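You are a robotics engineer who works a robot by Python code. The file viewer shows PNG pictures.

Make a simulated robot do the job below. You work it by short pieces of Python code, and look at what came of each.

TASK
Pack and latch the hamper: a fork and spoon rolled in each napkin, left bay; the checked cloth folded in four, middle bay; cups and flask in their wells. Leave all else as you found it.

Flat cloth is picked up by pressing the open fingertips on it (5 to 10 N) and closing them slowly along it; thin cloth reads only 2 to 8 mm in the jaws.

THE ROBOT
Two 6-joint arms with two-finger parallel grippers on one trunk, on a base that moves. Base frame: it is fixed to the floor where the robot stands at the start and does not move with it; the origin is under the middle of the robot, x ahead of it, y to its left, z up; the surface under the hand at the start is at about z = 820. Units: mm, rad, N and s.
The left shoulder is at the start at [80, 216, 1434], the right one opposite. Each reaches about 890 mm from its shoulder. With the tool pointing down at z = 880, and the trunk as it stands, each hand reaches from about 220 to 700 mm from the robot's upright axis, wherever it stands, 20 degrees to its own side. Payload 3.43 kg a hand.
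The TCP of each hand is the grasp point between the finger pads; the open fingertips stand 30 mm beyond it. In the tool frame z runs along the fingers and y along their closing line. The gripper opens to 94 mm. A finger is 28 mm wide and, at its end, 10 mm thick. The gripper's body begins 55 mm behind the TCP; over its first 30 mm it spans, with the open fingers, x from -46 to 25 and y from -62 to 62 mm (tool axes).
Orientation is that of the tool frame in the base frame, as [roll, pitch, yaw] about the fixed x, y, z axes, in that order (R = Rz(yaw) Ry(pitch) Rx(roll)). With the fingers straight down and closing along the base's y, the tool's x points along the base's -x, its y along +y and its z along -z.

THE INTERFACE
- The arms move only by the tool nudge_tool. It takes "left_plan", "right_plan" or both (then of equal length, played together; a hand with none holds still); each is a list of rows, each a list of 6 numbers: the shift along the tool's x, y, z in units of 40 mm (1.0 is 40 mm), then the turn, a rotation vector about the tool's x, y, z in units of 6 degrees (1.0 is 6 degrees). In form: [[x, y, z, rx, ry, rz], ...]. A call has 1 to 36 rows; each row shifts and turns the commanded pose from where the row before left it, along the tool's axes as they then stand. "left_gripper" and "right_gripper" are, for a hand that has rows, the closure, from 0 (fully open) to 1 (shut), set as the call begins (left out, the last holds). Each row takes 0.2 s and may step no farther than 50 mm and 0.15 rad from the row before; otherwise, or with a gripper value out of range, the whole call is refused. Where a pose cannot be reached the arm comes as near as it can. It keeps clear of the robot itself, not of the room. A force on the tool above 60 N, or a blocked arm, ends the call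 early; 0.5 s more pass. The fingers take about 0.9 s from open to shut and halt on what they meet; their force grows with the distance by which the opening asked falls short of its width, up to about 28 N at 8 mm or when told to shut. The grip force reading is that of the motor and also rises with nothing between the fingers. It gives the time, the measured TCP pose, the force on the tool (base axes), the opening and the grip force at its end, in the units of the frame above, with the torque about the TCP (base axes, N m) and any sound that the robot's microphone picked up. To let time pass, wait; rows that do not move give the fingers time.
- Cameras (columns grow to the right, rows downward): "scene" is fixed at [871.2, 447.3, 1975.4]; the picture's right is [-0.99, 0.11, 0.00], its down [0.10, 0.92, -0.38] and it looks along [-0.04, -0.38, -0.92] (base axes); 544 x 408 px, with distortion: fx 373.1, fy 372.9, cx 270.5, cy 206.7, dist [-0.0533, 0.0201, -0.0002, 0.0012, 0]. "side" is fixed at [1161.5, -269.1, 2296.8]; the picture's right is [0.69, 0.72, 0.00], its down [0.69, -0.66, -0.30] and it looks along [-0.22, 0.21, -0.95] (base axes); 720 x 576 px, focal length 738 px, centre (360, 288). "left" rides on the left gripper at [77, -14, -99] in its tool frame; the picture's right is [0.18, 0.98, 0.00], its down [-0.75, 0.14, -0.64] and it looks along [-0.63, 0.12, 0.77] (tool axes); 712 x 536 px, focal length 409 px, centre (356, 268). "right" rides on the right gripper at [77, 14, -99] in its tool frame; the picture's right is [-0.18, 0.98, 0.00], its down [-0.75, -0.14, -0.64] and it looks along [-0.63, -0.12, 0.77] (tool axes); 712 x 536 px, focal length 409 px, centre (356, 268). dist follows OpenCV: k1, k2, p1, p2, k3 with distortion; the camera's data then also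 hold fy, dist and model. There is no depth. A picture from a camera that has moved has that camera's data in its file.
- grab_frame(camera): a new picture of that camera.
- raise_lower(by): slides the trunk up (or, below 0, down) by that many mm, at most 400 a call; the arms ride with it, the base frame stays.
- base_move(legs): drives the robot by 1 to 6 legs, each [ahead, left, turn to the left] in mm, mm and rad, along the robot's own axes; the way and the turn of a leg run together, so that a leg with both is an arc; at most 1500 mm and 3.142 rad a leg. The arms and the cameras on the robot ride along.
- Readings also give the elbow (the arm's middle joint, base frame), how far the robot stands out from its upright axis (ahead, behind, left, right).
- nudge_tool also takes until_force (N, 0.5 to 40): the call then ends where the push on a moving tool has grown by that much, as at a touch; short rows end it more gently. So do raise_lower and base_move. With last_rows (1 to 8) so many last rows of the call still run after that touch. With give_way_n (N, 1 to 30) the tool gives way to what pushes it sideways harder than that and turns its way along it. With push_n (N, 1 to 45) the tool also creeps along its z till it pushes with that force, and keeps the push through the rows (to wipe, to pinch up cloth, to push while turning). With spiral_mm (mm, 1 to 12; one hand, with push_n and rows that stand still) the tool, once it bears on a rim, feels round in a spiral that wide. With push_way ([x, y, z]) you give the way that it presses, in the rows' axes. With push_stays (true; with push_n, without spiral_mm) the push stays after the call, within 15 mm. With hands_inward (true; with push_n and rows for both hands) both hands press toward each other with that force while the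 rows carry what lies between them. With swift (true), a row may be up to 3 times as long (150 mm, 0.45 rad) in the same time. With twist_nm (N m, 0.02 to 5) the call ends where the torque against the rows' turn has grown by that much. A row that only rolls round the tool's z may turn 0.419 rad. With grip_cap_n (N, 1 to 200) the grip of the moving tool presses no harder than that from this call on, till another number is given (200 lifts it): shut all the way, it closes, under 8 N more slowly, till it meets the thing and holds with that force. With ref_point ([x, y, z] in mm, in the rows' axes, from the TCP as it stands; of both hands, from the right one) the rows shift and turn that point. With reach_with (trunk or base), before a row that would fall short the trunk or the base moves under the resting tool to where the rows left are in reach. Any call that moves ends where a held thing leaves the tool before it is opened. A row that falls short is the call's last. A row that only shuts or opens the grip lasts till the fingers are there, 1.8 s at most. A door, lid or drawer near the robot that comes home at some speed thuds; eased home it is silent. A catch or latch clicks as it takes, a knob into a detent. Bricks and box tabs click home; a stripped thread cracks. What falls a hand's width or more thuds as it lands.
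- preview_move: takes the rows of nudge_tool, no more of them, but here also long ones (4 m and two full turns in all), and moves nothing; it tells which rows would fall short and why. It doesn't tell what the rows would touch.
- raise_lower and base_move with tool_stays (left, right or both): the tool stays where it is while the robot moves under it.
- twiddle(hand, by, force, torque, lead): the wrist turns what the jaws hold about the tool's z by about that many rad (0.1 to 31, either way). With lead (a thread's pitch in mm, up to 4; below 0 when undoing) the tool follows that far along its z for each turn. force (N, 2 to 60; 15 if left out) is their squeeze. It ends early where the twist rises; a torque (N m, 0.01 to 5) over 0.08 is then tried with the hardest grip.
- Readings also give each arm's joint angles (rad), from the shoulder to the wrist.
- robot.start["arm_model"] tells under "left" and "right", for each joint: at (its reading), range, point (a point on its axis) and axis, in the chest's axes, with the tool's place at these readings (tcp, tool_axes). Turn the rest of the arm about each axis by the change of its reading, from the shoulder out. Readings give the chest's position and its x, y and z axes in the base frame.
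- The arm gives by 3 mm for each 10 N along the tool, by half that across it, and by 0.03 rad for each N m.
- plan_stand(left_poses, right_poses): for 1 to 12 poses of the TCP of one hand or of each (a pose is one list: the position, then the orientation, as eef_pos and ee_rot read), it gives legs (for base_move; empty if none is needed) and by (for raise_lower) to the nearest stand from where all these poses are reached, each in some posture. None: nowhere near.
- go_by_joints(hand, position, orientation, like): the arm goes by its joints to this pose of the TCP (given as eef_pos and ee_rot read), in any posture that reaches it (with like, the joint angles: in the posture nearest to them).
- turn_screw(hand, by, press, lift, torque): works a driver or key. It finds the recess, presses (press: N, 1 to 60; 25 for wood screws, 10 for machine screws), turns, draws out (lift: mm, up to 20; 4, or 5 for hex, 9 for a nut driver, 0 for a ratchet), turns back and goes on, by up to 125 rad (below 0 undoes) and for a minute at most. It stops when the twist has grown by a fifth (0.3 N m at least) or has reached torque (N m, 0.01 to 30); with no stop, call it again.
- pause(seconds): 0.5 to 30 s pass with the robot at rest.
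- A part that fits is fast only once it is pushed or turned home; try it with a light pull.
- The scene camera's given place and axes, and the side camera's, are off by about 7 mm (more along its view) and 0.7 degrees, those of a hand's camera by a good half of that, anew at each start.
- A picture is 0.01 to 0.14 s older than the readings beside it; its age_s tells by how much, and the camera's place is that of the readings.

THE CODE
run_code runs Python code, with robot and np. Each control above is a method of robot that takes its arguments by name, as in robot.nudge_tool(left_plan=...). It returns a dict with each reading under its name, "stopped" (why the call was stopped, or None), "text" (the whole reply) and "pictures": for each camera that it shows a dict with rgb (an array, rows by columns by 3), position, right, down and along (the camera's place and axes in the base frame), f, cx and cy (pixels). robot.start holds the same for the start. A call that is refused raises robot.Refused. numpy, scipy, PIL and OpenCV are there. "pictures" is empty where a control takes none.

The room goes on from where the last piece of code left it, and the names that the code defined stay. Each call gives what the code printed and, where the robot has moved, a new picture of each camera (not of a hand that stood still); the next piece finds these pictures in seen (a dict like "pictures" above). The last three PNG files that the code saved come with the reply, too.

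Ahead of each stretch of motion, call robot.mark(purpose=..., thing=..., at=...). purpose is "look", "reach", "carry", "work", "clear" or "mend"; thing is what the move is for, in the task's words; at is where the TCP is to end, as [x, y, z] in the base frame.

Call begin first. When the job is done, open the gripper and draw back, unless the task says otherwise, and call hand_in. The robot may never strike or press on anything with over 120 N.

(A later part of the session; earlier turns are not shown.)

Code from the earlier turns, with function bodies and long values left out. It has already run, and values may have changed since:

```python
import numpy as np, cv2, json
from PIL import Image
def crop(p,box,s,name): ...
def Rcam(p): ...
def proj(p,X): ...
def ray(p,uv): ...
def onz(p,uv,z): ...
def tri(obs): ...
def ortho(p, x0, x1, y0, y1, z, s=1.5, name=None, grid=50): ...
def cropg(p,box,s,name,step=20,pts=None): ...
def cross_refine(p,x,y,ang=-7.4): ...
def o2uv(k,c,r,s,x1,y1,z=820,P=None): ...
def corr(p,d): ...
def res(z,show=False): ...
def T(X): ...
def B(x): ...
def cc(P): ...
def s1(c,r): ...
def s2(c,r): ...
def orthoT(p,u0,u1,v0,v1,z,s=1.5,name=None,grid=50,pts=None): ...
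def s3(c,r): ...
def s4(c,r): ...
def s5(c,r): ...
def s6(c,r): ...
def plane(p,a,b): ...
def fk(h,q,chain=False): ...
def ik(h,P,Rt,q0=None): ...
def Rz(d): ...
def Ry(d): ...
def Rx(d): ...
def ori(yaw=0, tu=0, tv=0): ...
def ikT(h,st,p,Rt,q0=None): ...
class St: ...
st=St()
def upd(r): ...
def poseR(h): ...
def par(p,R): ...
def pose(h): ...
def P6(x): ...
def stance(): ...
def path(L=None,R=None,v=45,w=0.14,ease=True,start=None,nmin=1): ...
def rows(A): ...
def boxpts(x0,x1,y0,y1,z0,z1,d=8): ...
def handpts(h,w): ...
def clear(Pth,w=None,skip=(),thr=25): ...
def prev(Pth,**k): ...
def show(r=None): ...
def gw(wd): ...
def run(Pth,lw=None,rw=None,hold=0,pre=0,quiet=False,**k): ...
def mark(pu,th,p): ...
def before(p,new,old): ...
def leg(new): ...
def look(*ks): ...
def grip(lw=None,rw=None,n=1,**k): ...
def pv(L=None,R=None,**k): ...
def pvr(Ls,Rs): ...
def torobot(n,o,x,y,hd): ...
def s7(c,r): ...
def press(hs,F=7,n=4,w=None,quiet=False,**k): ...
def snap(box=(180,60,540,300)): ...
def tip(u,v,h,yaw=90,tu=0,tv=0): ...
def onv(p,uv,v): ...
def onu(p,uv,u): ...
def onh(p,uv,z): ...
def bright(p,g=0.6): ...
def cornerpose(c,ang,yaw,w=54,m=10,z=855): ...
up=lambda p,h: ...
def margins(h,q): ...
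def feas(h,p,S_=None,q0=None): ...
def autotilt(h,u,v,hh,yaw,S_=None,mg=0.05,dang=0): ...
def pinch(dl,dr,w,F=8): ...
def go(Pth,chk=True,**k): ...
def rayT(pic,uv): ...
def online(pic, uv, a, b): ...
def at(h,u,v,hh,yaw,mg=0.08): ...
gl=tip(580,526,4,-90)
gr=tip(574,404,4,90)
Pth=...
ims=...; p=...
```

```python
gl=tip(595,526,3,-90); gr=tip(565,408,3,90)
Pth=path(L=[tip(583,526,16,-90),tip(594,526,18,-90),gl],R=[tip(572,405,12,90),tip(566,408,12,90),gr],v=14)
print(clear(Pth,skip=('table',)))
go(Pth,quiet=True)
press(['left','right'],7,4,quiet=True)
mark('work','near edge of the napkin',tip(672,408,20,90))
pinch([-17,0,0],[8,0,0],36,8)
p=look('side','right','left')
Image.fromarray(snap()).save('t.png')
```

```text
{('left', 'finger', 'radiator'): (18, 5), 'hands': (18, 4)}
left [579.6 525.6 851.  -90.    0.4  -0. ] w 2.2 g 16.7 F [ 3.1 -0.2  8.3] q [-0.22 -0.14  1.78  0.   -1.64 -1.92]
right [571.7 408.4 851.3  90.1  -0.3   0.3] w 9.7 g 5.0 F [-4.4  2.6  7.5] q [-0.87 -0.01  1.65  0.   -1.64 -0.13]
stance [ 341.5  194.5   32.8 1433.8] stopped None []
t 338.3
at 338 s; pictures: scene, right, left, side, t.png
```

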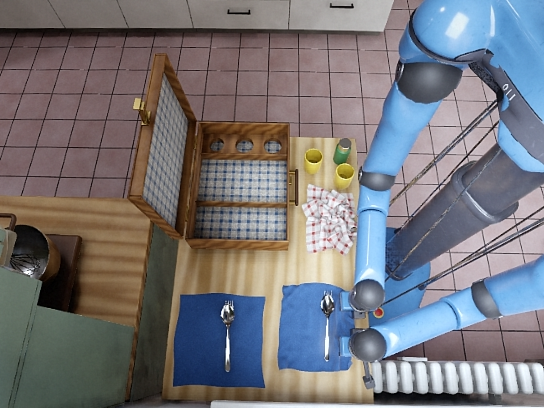

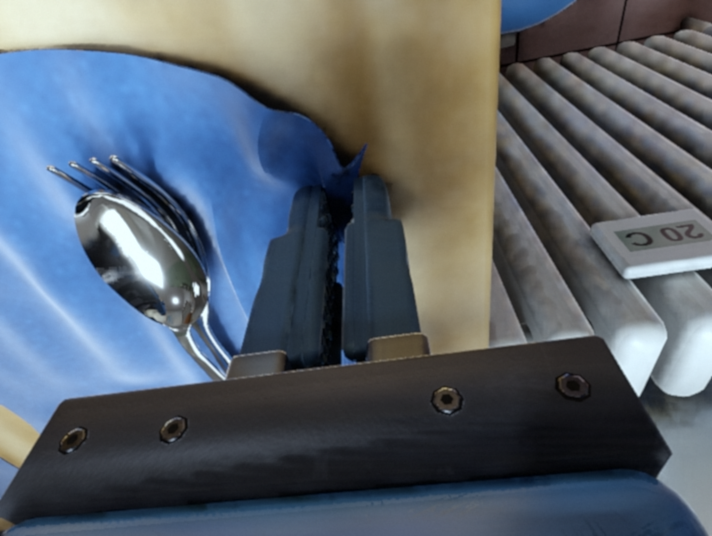

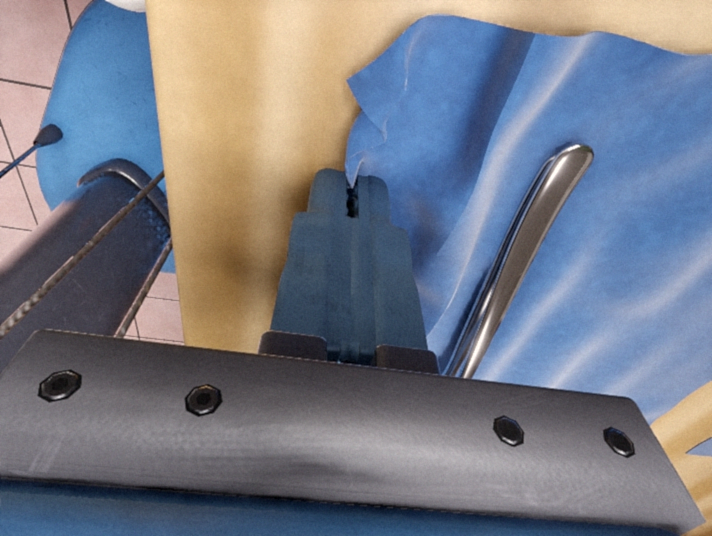

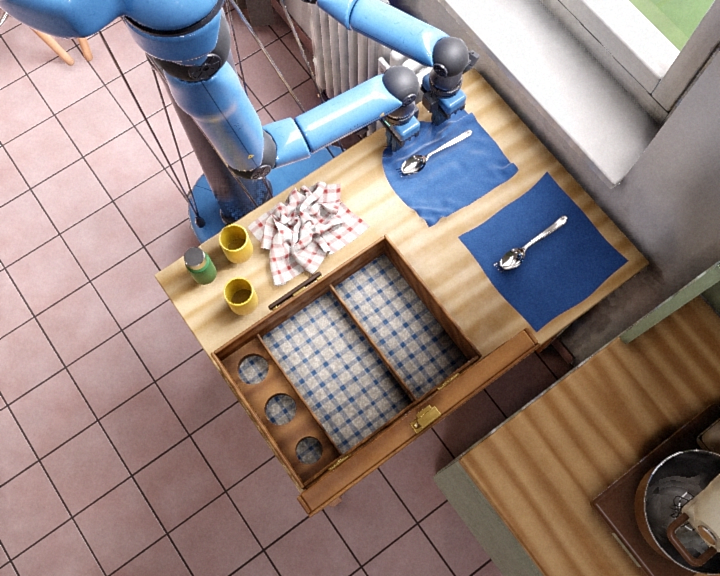

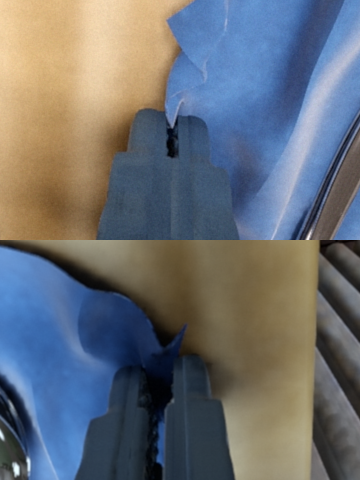

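```python
l,r_=pose('left'),pose('right')
run(path(L=[up(l,1)],R=[up(r_,1)],nmin=3,ease=False),lw=0,rw=0,grip_cap_n=200,hold=2)
Pth=path(L=[tip(586,526,22,-90),tip(612,526,42,-90),tip(645,526,42,-90,-5)],R=[tip(579,408,20,90),tip(602,408,40,90),tip(632,408,44,90,-5)],v=16)
print(clear(Pth,skip=('table',)))
go(Pth)
p=look('side','scene','right','left')
orthoT(p['side'],540,720,320,620,838,3.4,'o_s.png',20)
```

```text
left [578.9 525.4 851.1 -90.    0.3  -0. ] w 2.2 g 16.5 F [2.8 0.2 6. ] q [-0.22 -0.14  1.78  0.   -1.64 -1.92]
right [572.5 408.5 852.5  90.2  -0.2   0.2] w 5.8 g 18.2 F [-4.2  0.8 10.2] q [-0.86 -0.    1.65  0.   -1.64 -0.14]
stance [ 341.3  194.3   32.8 1433.8] stopped None []
{('left', 'finger', 'radiator'): (16, 0), 'hands': (18, 0)}
left [647.5 526.7 891.  -90.   -5.2  -0.1] w 2.2 g 15.9 F [-0.8 -2.3 -0.2] q [-0.29  0.09  1.66 -0.02 -1.83 -1.86]
right [635.4 407.9 891.2  89.7  -4.8   0. ] w 2.2 g 7.5 F [-1.7  1.5  0.3] q [-0.65  0.04  1.71  0.08 -1.78 -0.32]
stance [ 342.3  195.5   32.9 1433.7] stopped None []
at 341 s; pictures: scene, right, left, side, o_s.png
```

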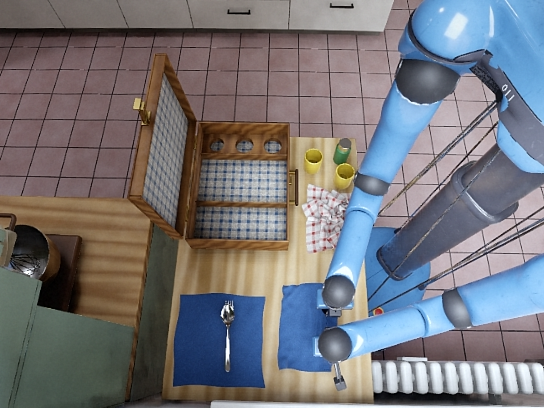

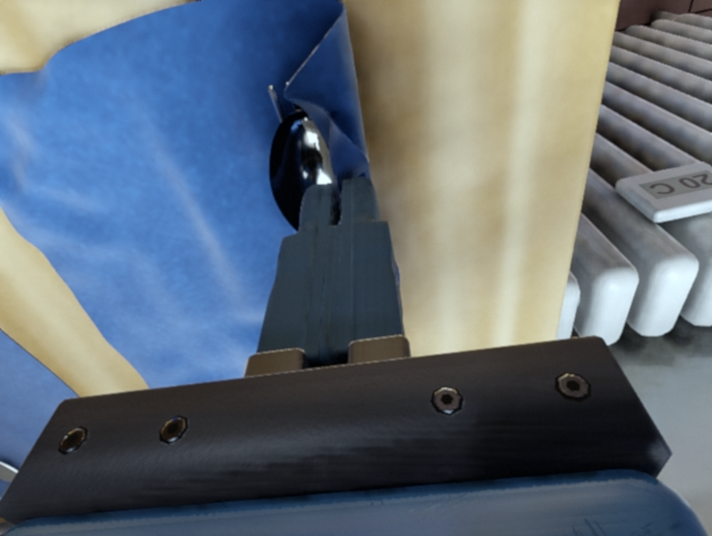

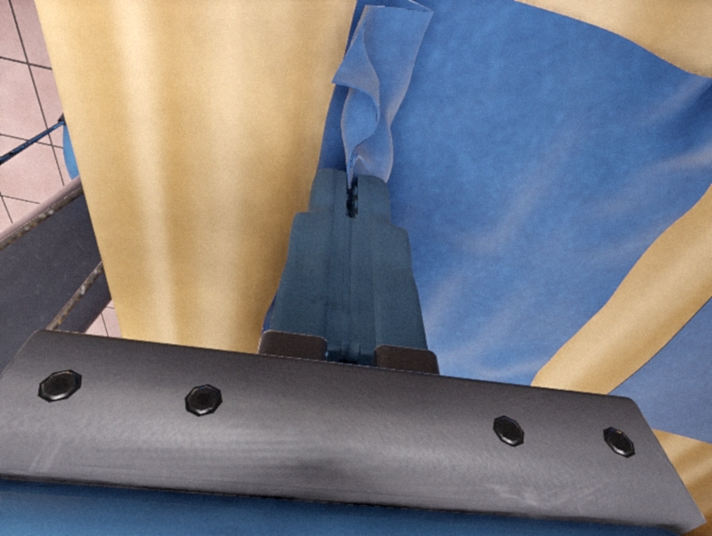

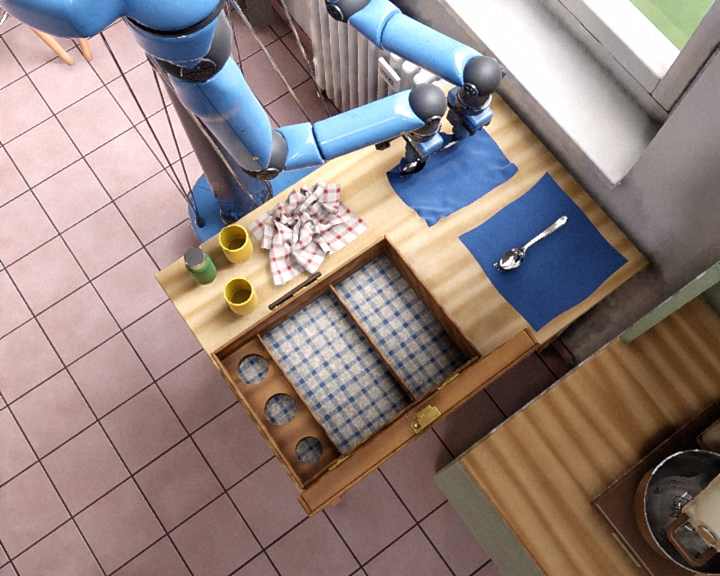

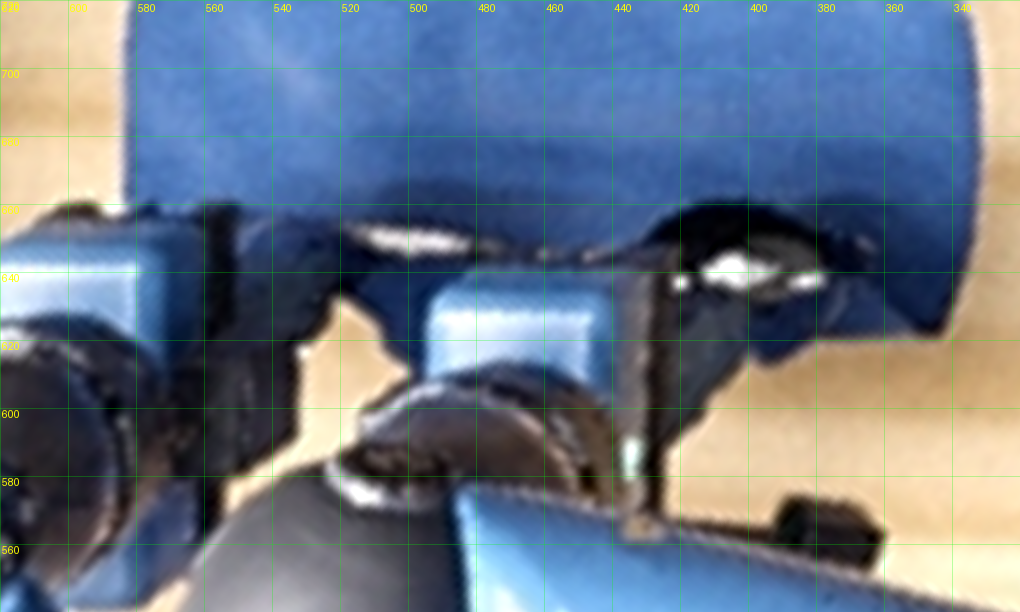

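```python
Pth=path(L=[tip(668,526,33,-90,-10),tip(688,526,15,-90,-14)],R=[tip(650,408,39,90,-10),tip(668,408,29,90,-14)],v=12)
print(clear(Pth,skip=('table',)))
go(Pth)
p=look('side','scene','right','left')
orthoT(p['side'],560,740,320,620,838,3.4,'o_s.png',20)
orthoT(p['scene'],560,740,320,620,838,3.4,'o_c.png',20)
```

```text
{'hands': (18, 2)}
left [695.2 526.2 865.3 -89.9 -13.9   0.2] w 2.2 g 16.2 F [-1.4 -0.7  0.4] q [-0.34  0.31  1.26 -0.06 -1.81 -1.81]
right [675.  407.3 878.6  90.1 -14.2  -0.3] w 2.2 g 7.6 F [-2.3  1.6  0.6] q [-0.48  0.13  1.55  0.22 -1.8  -0.48]
stance [ 342.5  195.4   32.8 1433.7] stopped None []
at 343 s; pictures: scene, right, left, side, o_s.png, o_c.png
```

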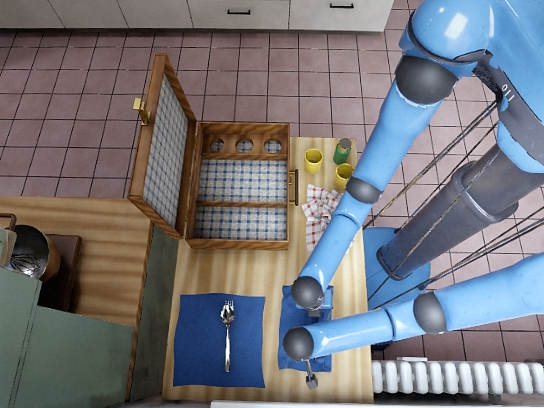

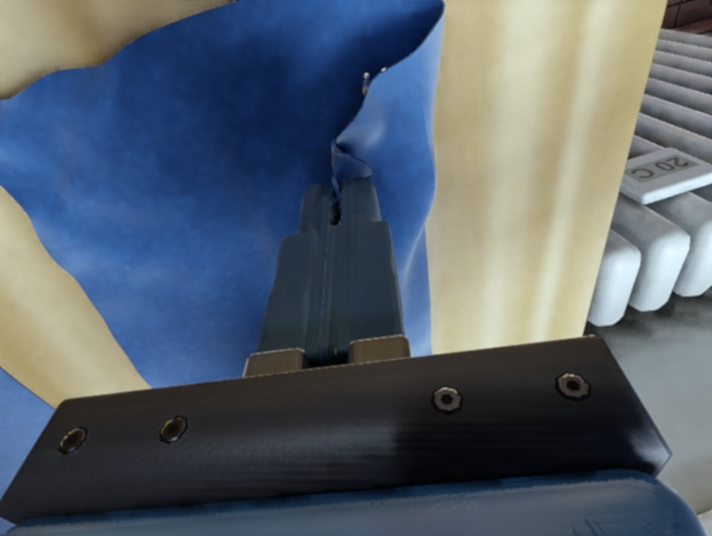

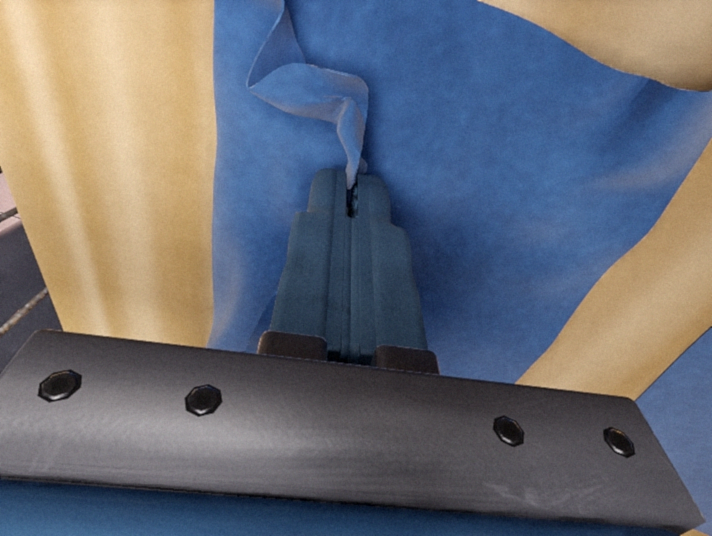

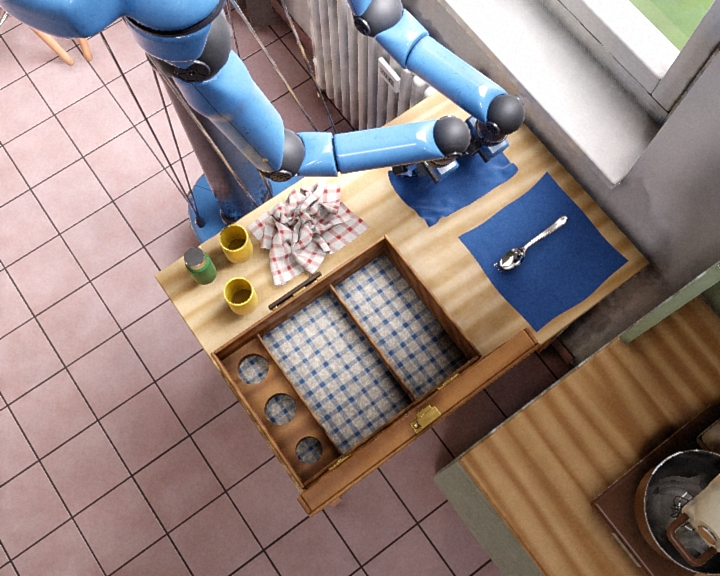

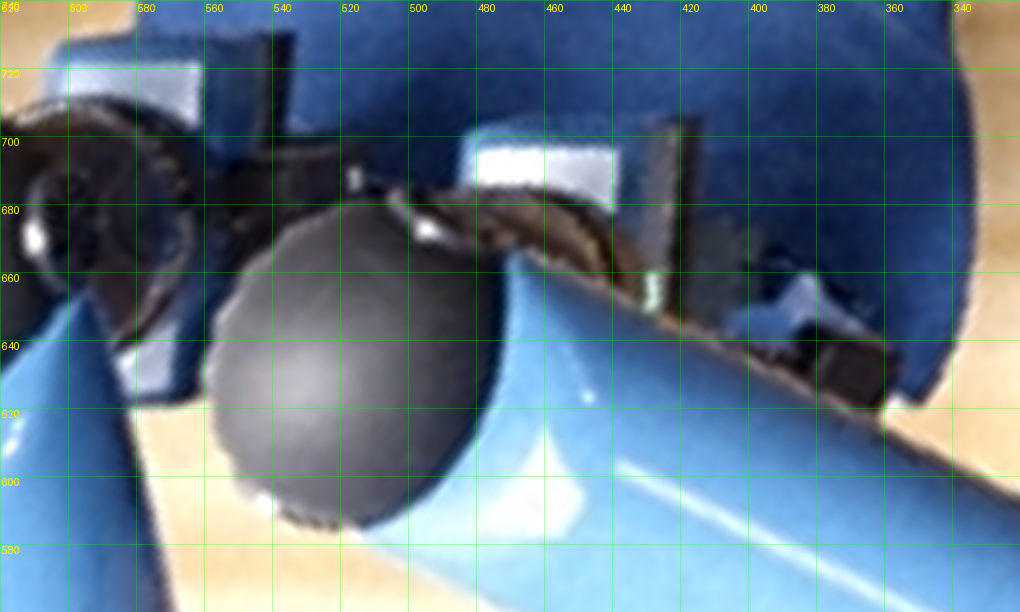

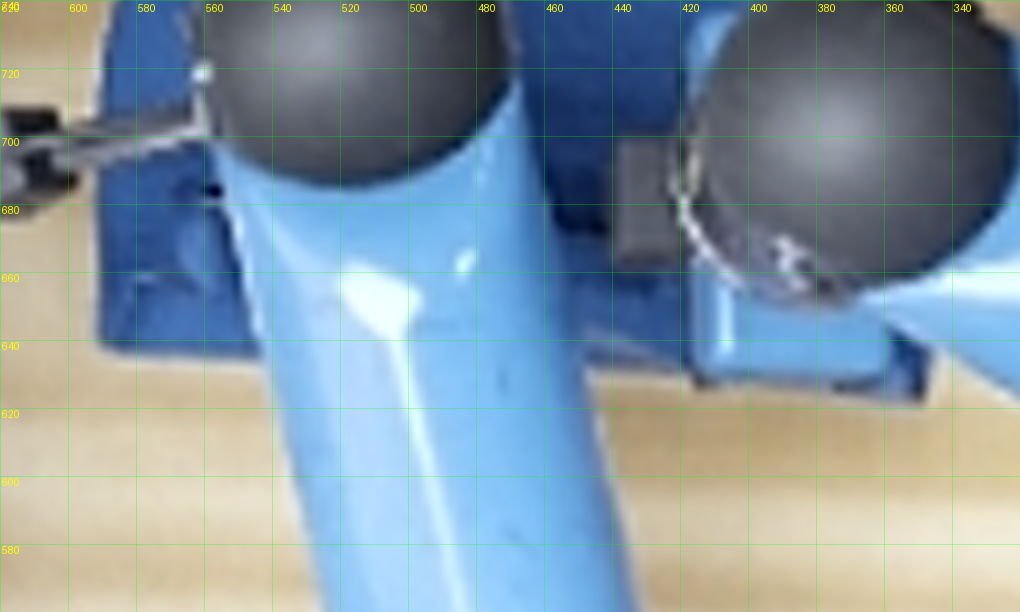

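```python
mark('clear','near edge of the napkin',tip(770,385,16,90))
go(path(L=[tip(698,526,12,-90,-12),tip(710,527,12,-90,-8)],R=[tip(678,408,27,90,-12),tip(692,407,22,90,-8)],v=8),lw=12,rw=12,quiet=True,pre=1)
gl=tip(781,555,14,-90); gr=tip(770,387,14,90)
Pth=path(L=[tip(730,534,26,-90,-5),tip(770,552,26,-90),gl],R=[tip(715,402,32,90,-5),tip(758,390,28,90),gr],v=30)
print(clear(Pth,skip=('table',)))
mark('reach','far edge of the napkin',gr)
go(Pth,lw=36,rw=36)
p=look('side','scene','right','left')
orthoT(p['side'],600,820,320,620,832,3.2,'o_s.png',20)
ims=[]
for k in('left','right'):
    q=dict(p[k]); q['rgb']=bright(p[k],0.7)
    orthoT(q,640,830,330,610,823,3,'t2.png',20); ims.append(np.array(Image.open('t2.png').convert('RGB')))
Image.fromarray(np.vstack(ims)).save('t2.png')
```

```text
{'hands': (20, 0), ('left', 'cam', 'sill'): (6, 5)}
left [781.5 555.  865.7 -90.    0.1  -0.2] w 36.0 g 0.0 F [-1.4 -1.4 -0.4] q [-0.3   0.45  1.07  0.   -1.52 -1.84]
right [770.1 385.7 865.4  89.8   0.1  -0. ] w 36.0 g 0.0 F [-1.4  1.4  0.8] q [-0.36  0.14  1.51 -0.   -1.66 -0.64]
stance [ 342.4  195.5   32.9 1433.7] stopped None []
at 346 s; pictures: scene, right, left, side, o_s.png, t2.png
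```

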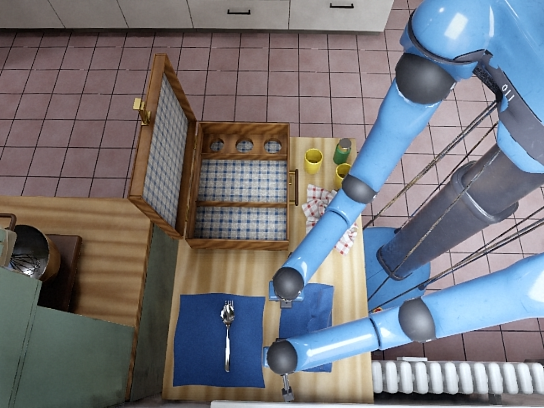

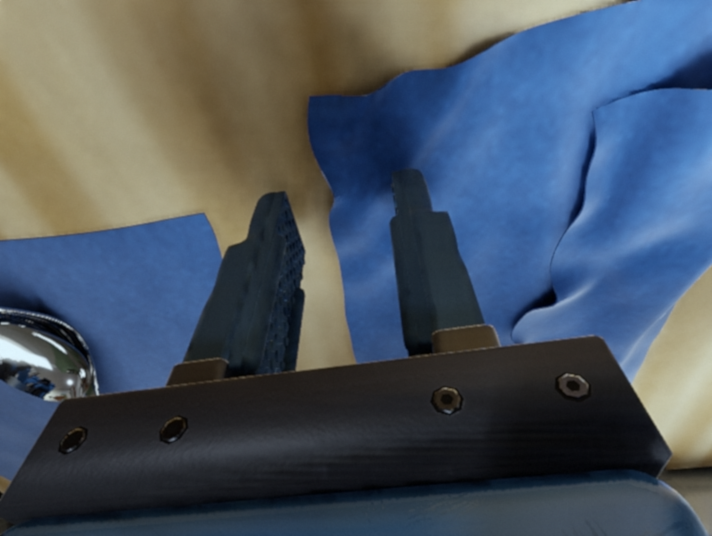

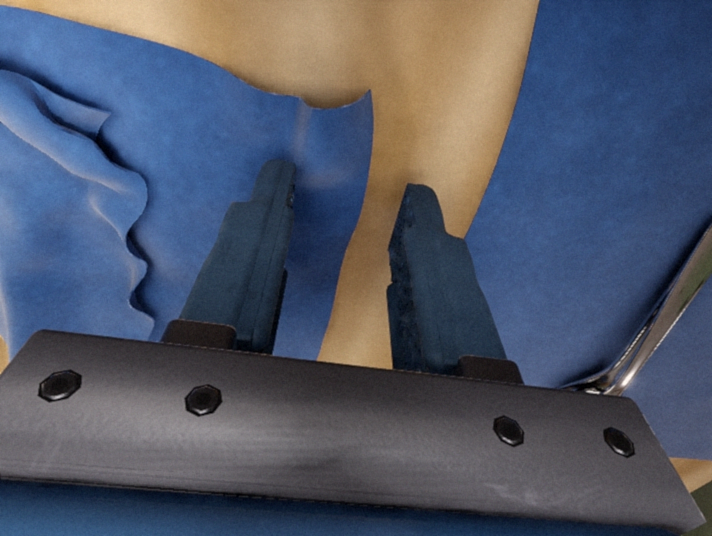

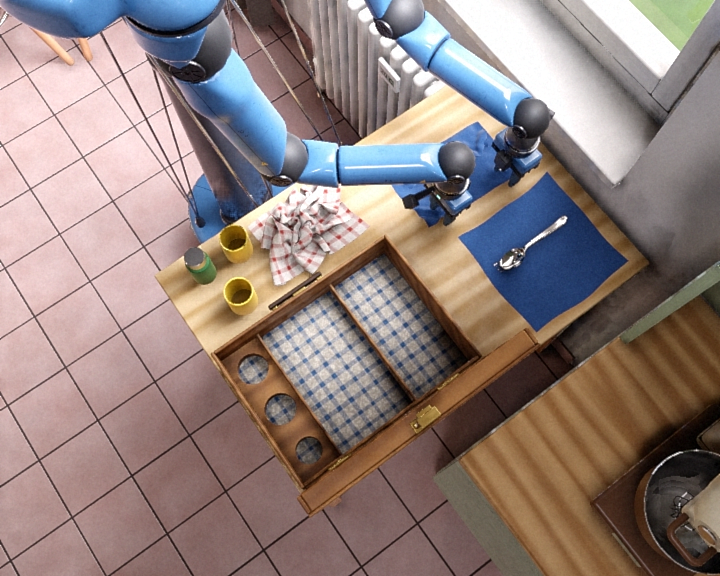

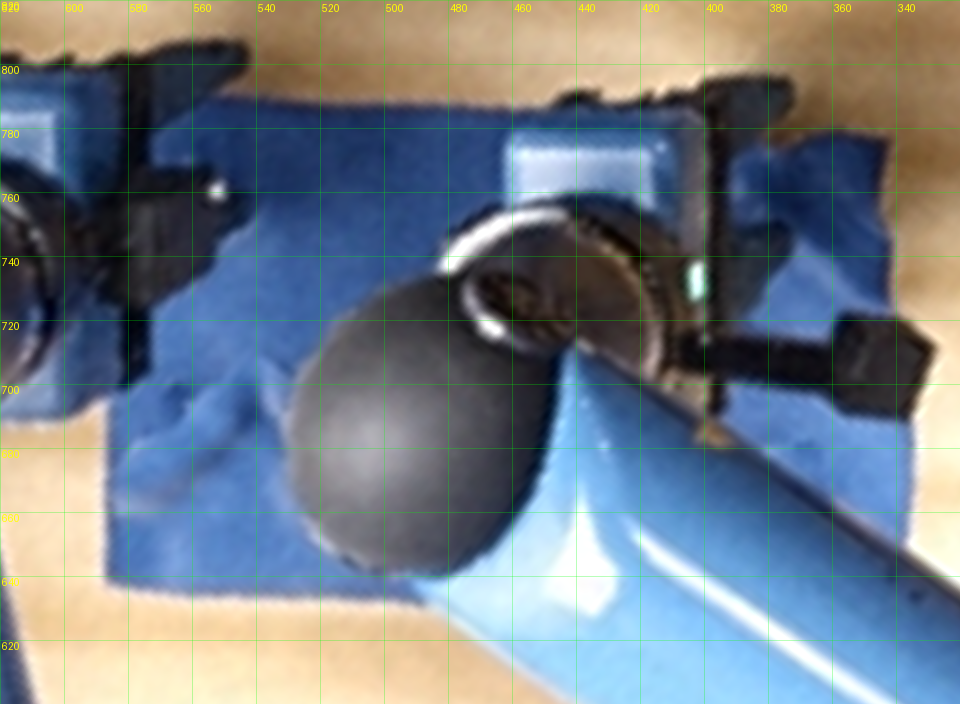

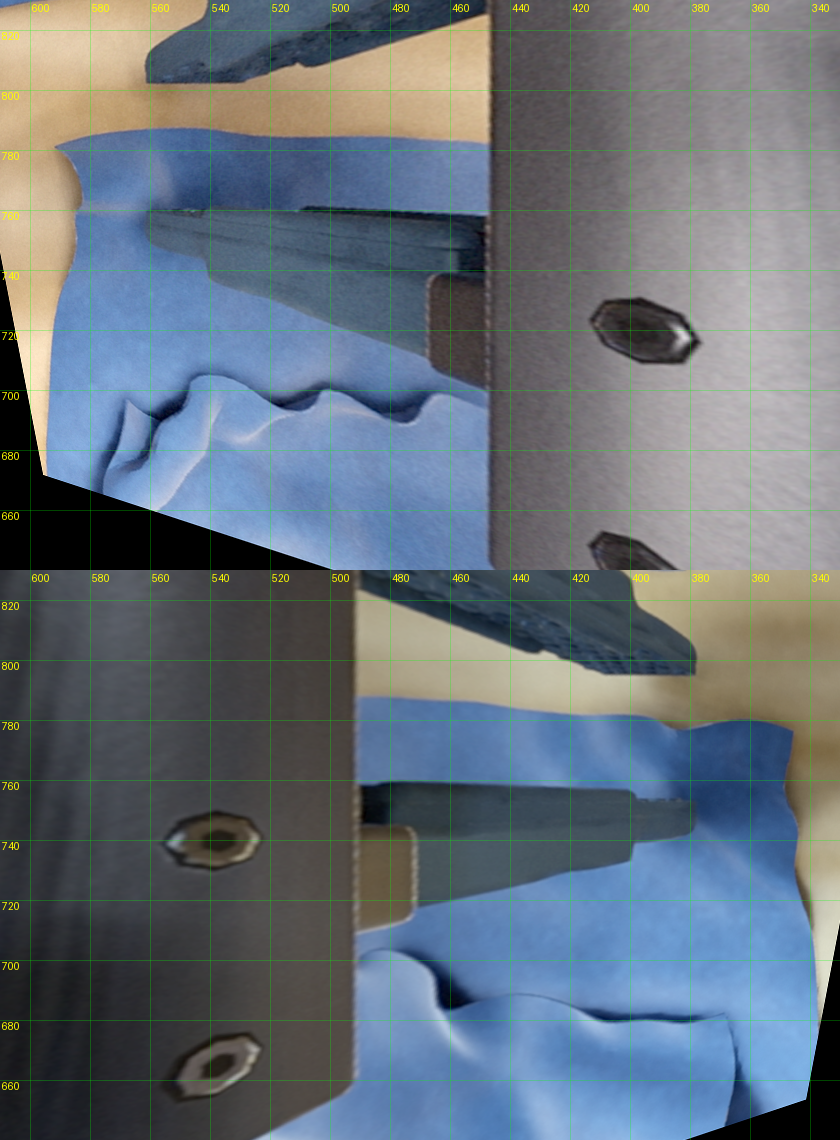

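```python
gl=tip(779.5,548,3,-90); gr=tip(770,388,3,90)
go(path(L=[tip(780,550,11,-90),gl],R=[tip(770,387.5,9,90),gr],v=12),quiet=True)
press(['left','right'],7,4,quiet=True)
mark('work','far edge of the napkin',tip(608,392,12,90))
pinch([-12,0,0],[-12,0,0],36,8)
l,r_=pose('left'),pose('right')
run(path(L=[up(l,1)],R=[up(r_,1)],nmin=3,ease=False),lw=0,rw=0,grip_cap_n=200,hold=2)
Pth=path(L=[tip(758,547,24,-90),tip(728,546,54,-90,3)],R=[tip(749,389,22,90),tip(722,390,52,90,3)],v=18)
print(clear(Pth,skip=('table',)))
go(Pth)
p=look('side','scene','right','left')
```

```text
left [769.4 547.9 851.  -90.    0.4   0.2] w 2.5 g 12.8 F [ 2.1 -1.2  8.1] q [-0.31  0.41  1.08  0.   -1.49 -1.83]
right [758.5 389.  851.1  90.1   0.4   0. ] w 2.2 g 7.4 F [1.9 0.9 7.1] q [-0.39  0.14  1.48 -0.   -1.61 -0.61]
stance [ 341.6  194.4   32.8 1433.7] stopped None []
t 354.2
left [768.6 548.  851.  -90.    0.3   0.2] w 2.5 g 11.9 F [ 1.9 -0.9  5.5] q [-0.31  0.41  1.09  0.   -1.49 -1.83]
right [758.5 389.  851.1  90.1   0.4   0. ] w 2.2 g 6.8 F [2.  0.9 7.1] q [-0.39  0.14  1.48 -0.   -1.61 -0.61]
stance [ 341.7  194.5   32.8 1433.8] stopped None []
{('left', 'cam', 'sill'): (13, 0)}
left [725.3 546.5 901.6 -90.1   2.6   0.3] w 2.5 g 12.0 F [-0.7 -0.4 -0.1] q [-0.28  0.24  1.5   0.01 -1.69 -1.86]
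right [720.4 389.4 900.3  90.1   2.8   0.2] w 2.2 g 6.5 F [-0.  -0.5  0.1] q [-0.49  0.06  1.72 -0.04 -1.76 -0.52]
stance [ 342.6  195.5   32.8 1433.7] stopped None []
at 357 s; pictures: scene, right, left, side
```

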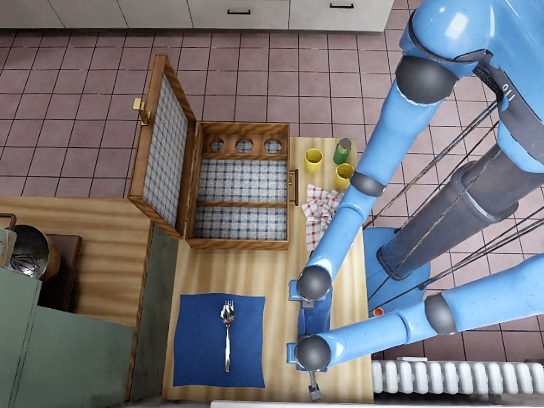

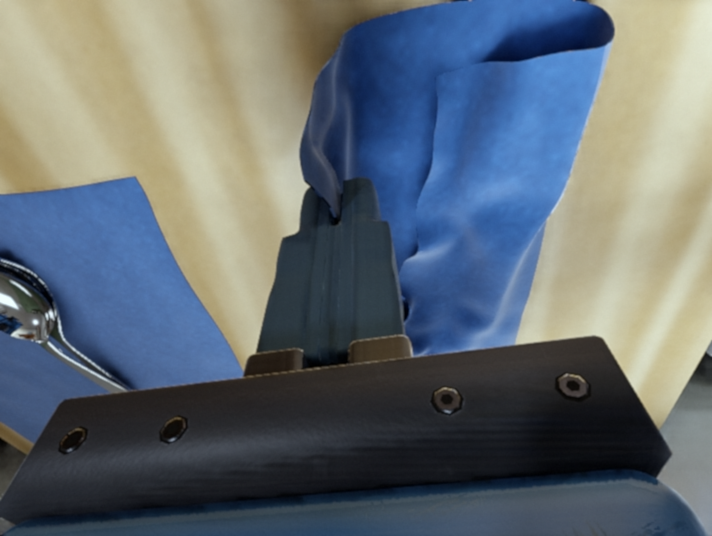

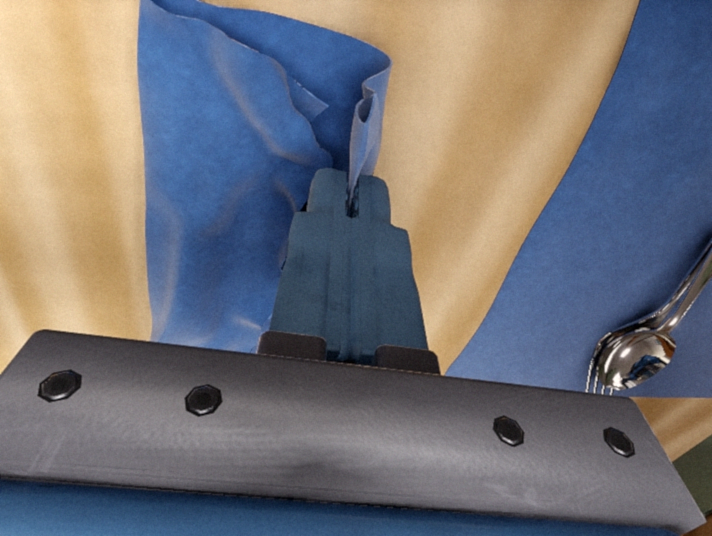

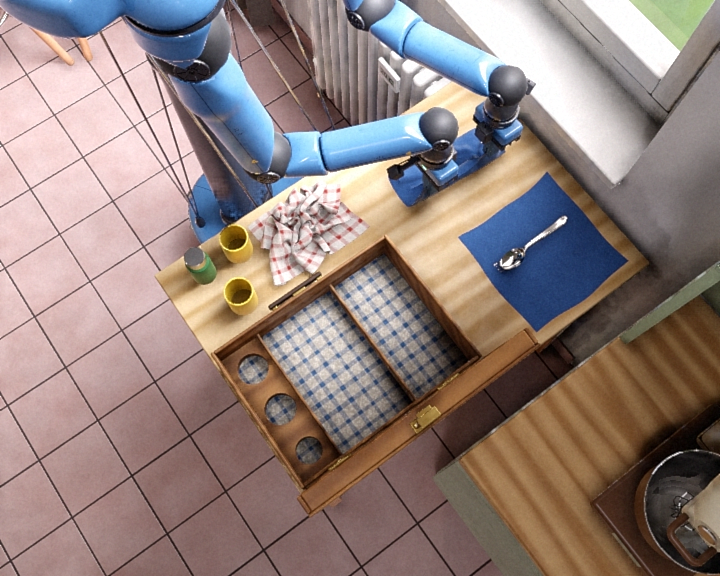

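```python
Pth=path(L=[tip(685,545,62,-90,6),tip(640,545,52,-90,10),tip(612,545,30,-90,14)],R=[tip(682,390,60,90,6),tip(642,390,51,90,9),tip(616,390,33,90,11)],v=18)
print(clear(Pth,skip=('table',)))
go(Pth)
p=look('side','scene','right','left')
orthoT(p['side'],560,740,320,620,835,3.4,'o_s.png',20)
```

```text
{('left', 'cam', 'sill'): (17, 9)}
left [605.  544.8 880.3 -90.1  14.3  -0.1] w 2.5 g 12.2 F [ 1.7 -1.9  1.1] q [-0.13 -0.18  1.9   0.11 -1.49 -2.01]
right [610.1 390.3 883.7  89.9  10.9  -0.3] w 2.2 g 6.8 F [-0.8 -0.   2. ] q [-0.86 -0.05  1.79 -0.19 -1.71 -0.16]
stance [ 342.3  195.5   32.8 1433.7] stopped None []
at 359 s; pictures: scene, right, left, side, o_s.png
```

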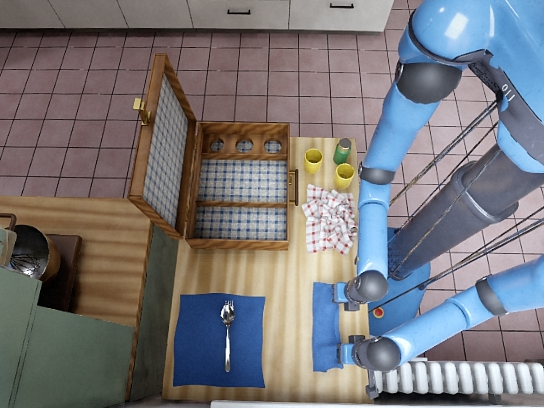

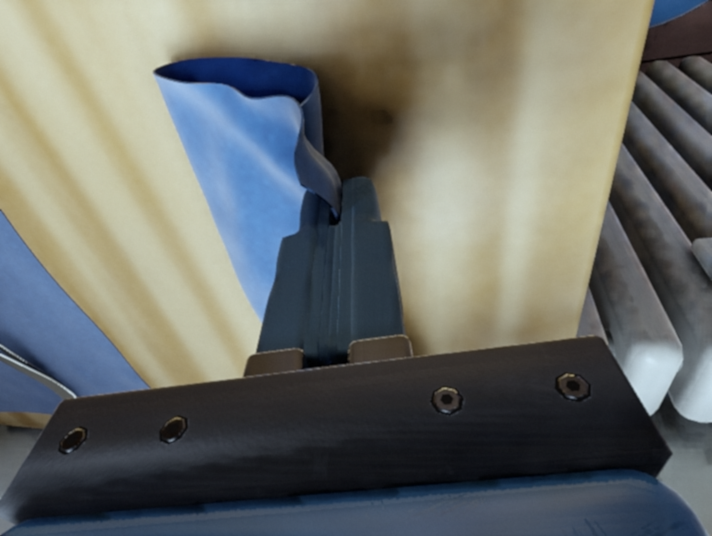

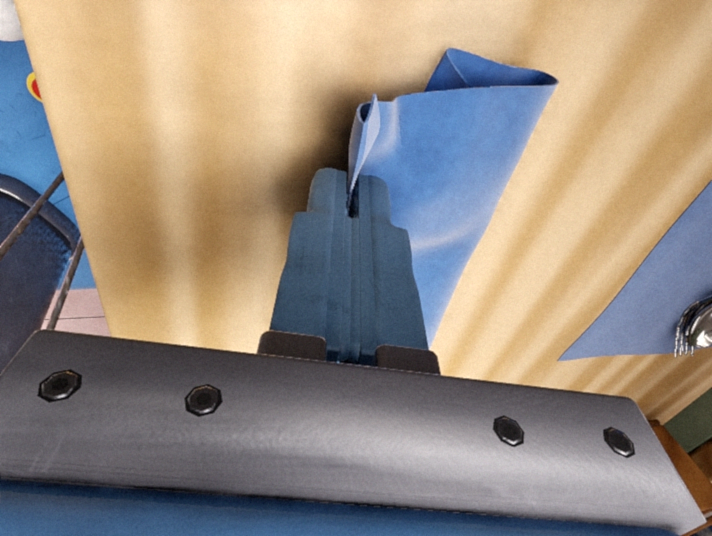

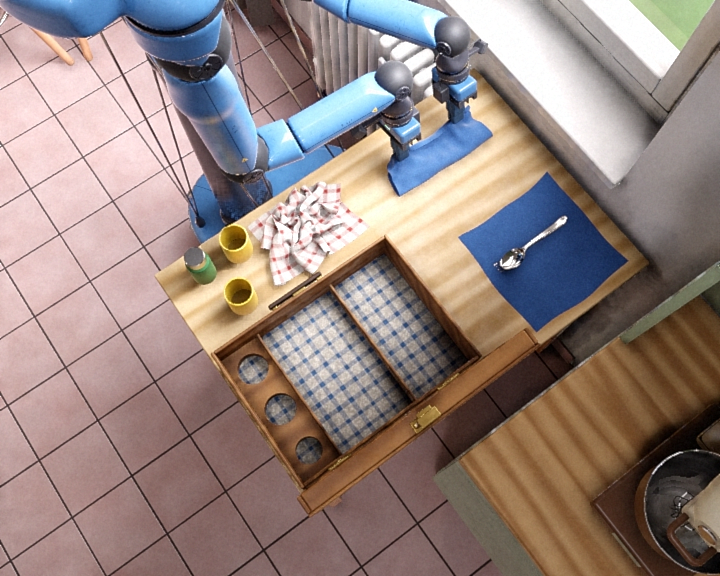

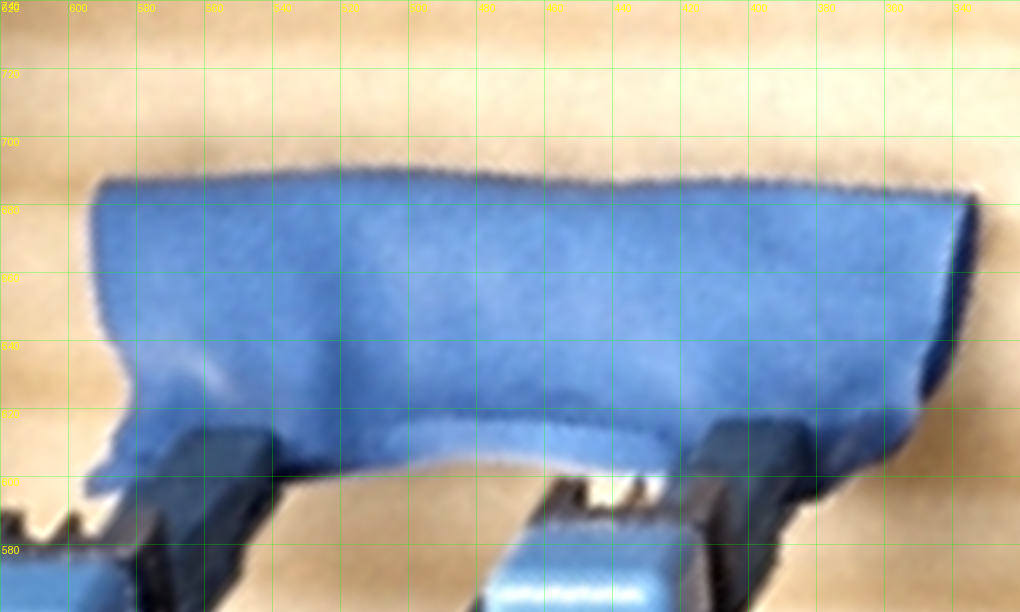

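```python
Pth=path(L=[tip(596,545,19,-90,14),tip(582,545,9,-90,12)],R=[tip(602,390,21,90,10),tip(591,390,10,90,8)],v=12)
print(clear(Pth,skip=('table',)))
go(Pth,quiet=True)
p=look('side'); orthoT(p['side'],540,720,320,620,832,3.4,'o_a.png',20)
mark('clear','far edge of the napkin',tip(560,392,34,90))
Pth=path(L=[tip(570,545,7,-90,8),tip(558,545,12,-90,4),tip(560,545,34,-90,0)],R=[tip(579,390,8,90,5),tip(566,391,12,90,2),tip(568,394,34,90,0)],v=12)
print(clear(Pth,skip=('table',)))
go(Pth,lw=12,rw=12,pre=1)
p=look('side','scene','right','left')
orthoT(p['side'],540,720,320,620,832,3.4,'o_s.png',20)
orthoT(p['scene'],540,720,320,620,832,3.4,'o_c.png',20)
```

```text
{('left', 'cam', 'sill'): (16, 2), ('left', 'finger', 'radiator'): (18, 5)}
{('left', 'finger', 'radiator'): (16, 1), ('left', 'cam', 'sill'): (16, 1)}
left [560.1 545.1 885.2 -89.6  -0.    0.1] w 12.2 g 0.1 F [-0.7  0.  -0.1] q [-0.14 -0.17  1.92 -0.   -1.75 -2.  ]
right [568.1 393.4 884.8  90.3   0.1   0.2] w 12.2 g 0.1 F [-1.6  0.3 -1.8] q [-0.87 -0.05  1.8  -0.   -1.74 -0.13]
stance [ 342.2  195.5   32.8 1433.7] stopped None []
at 363 s; pictures: scene, right, left, side, o_a.png, o_s.png, o_c.png
```

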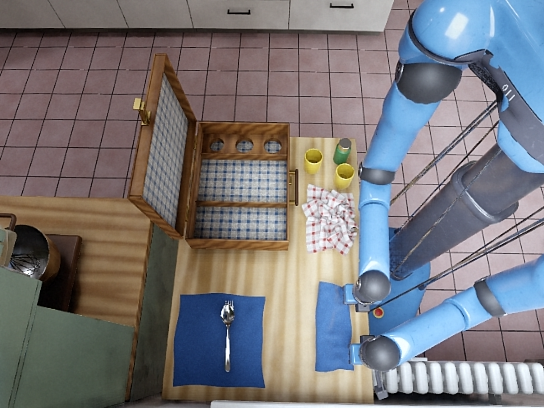

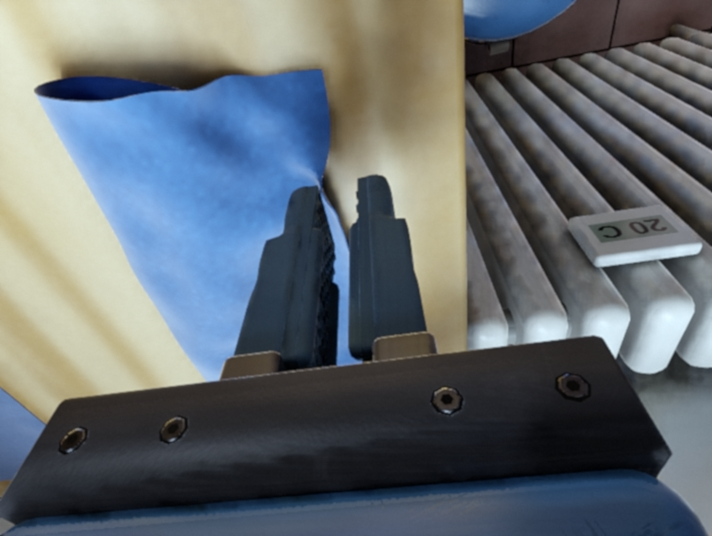

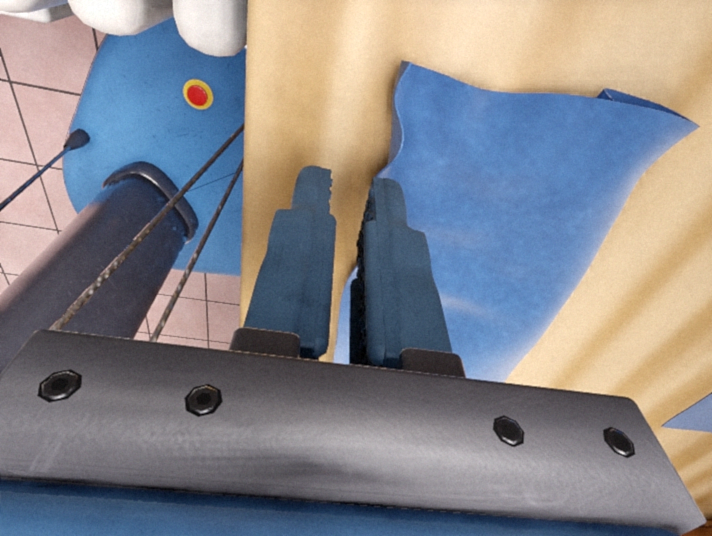

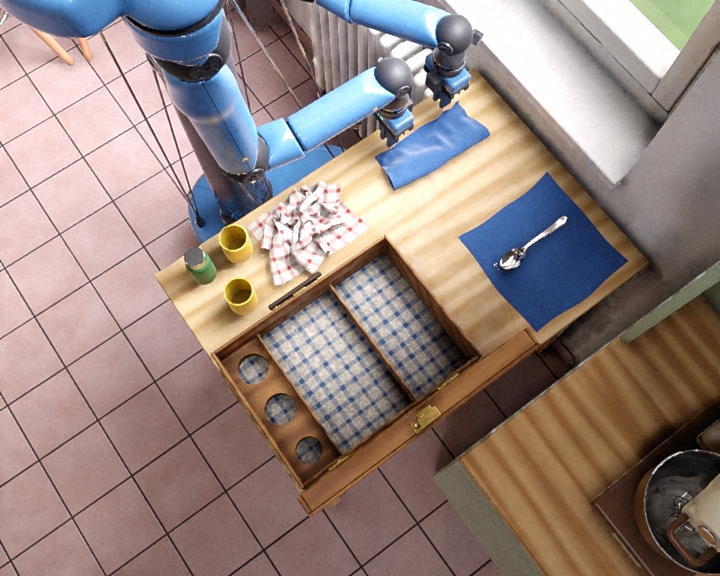

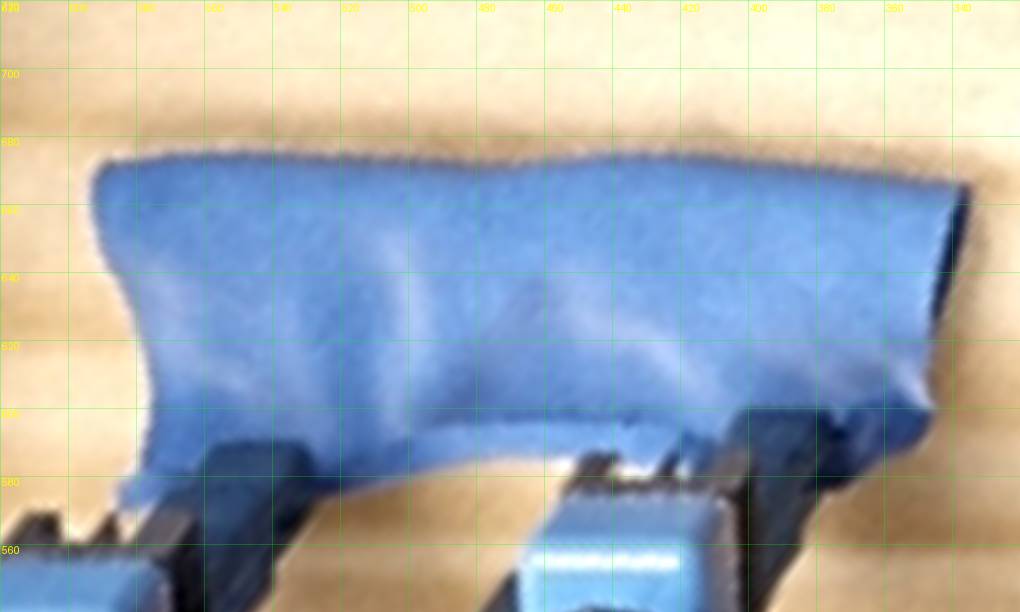

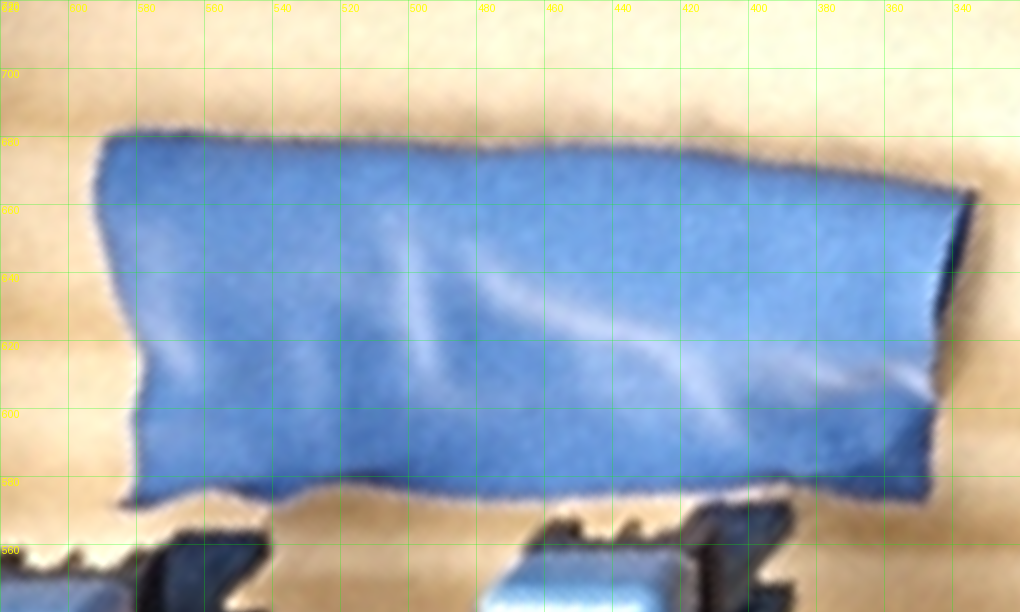

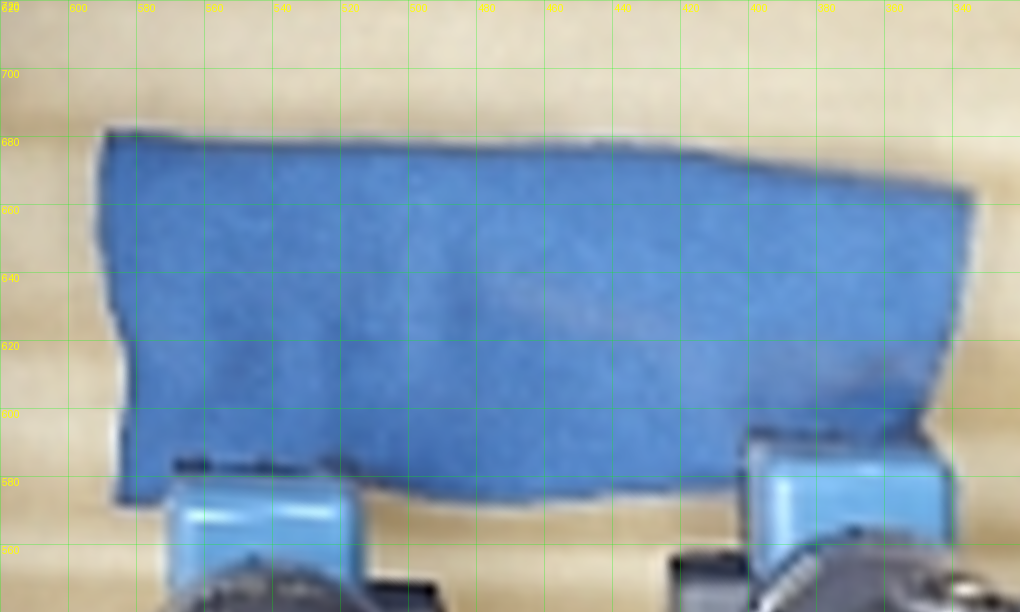

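```python
q,e,pts=feas('left',pose('left')); print(np.round(pts)); print(T(st.r['left_elbow']))
```

```text
[[ 292.  420. 1536.]
 [ 293.  420. 1434.]
 [ 276.  412. 1327.]
 [ 271.  410. 1070.]
 [ 368.  455. 1052.]
 [ 560.  545. 1090.]
 [ 560.  545. 1020.]]
[ 270.63513155  410.0995313  1070.        ]
at 363 s; pictures: none, as the robot has not moved
```

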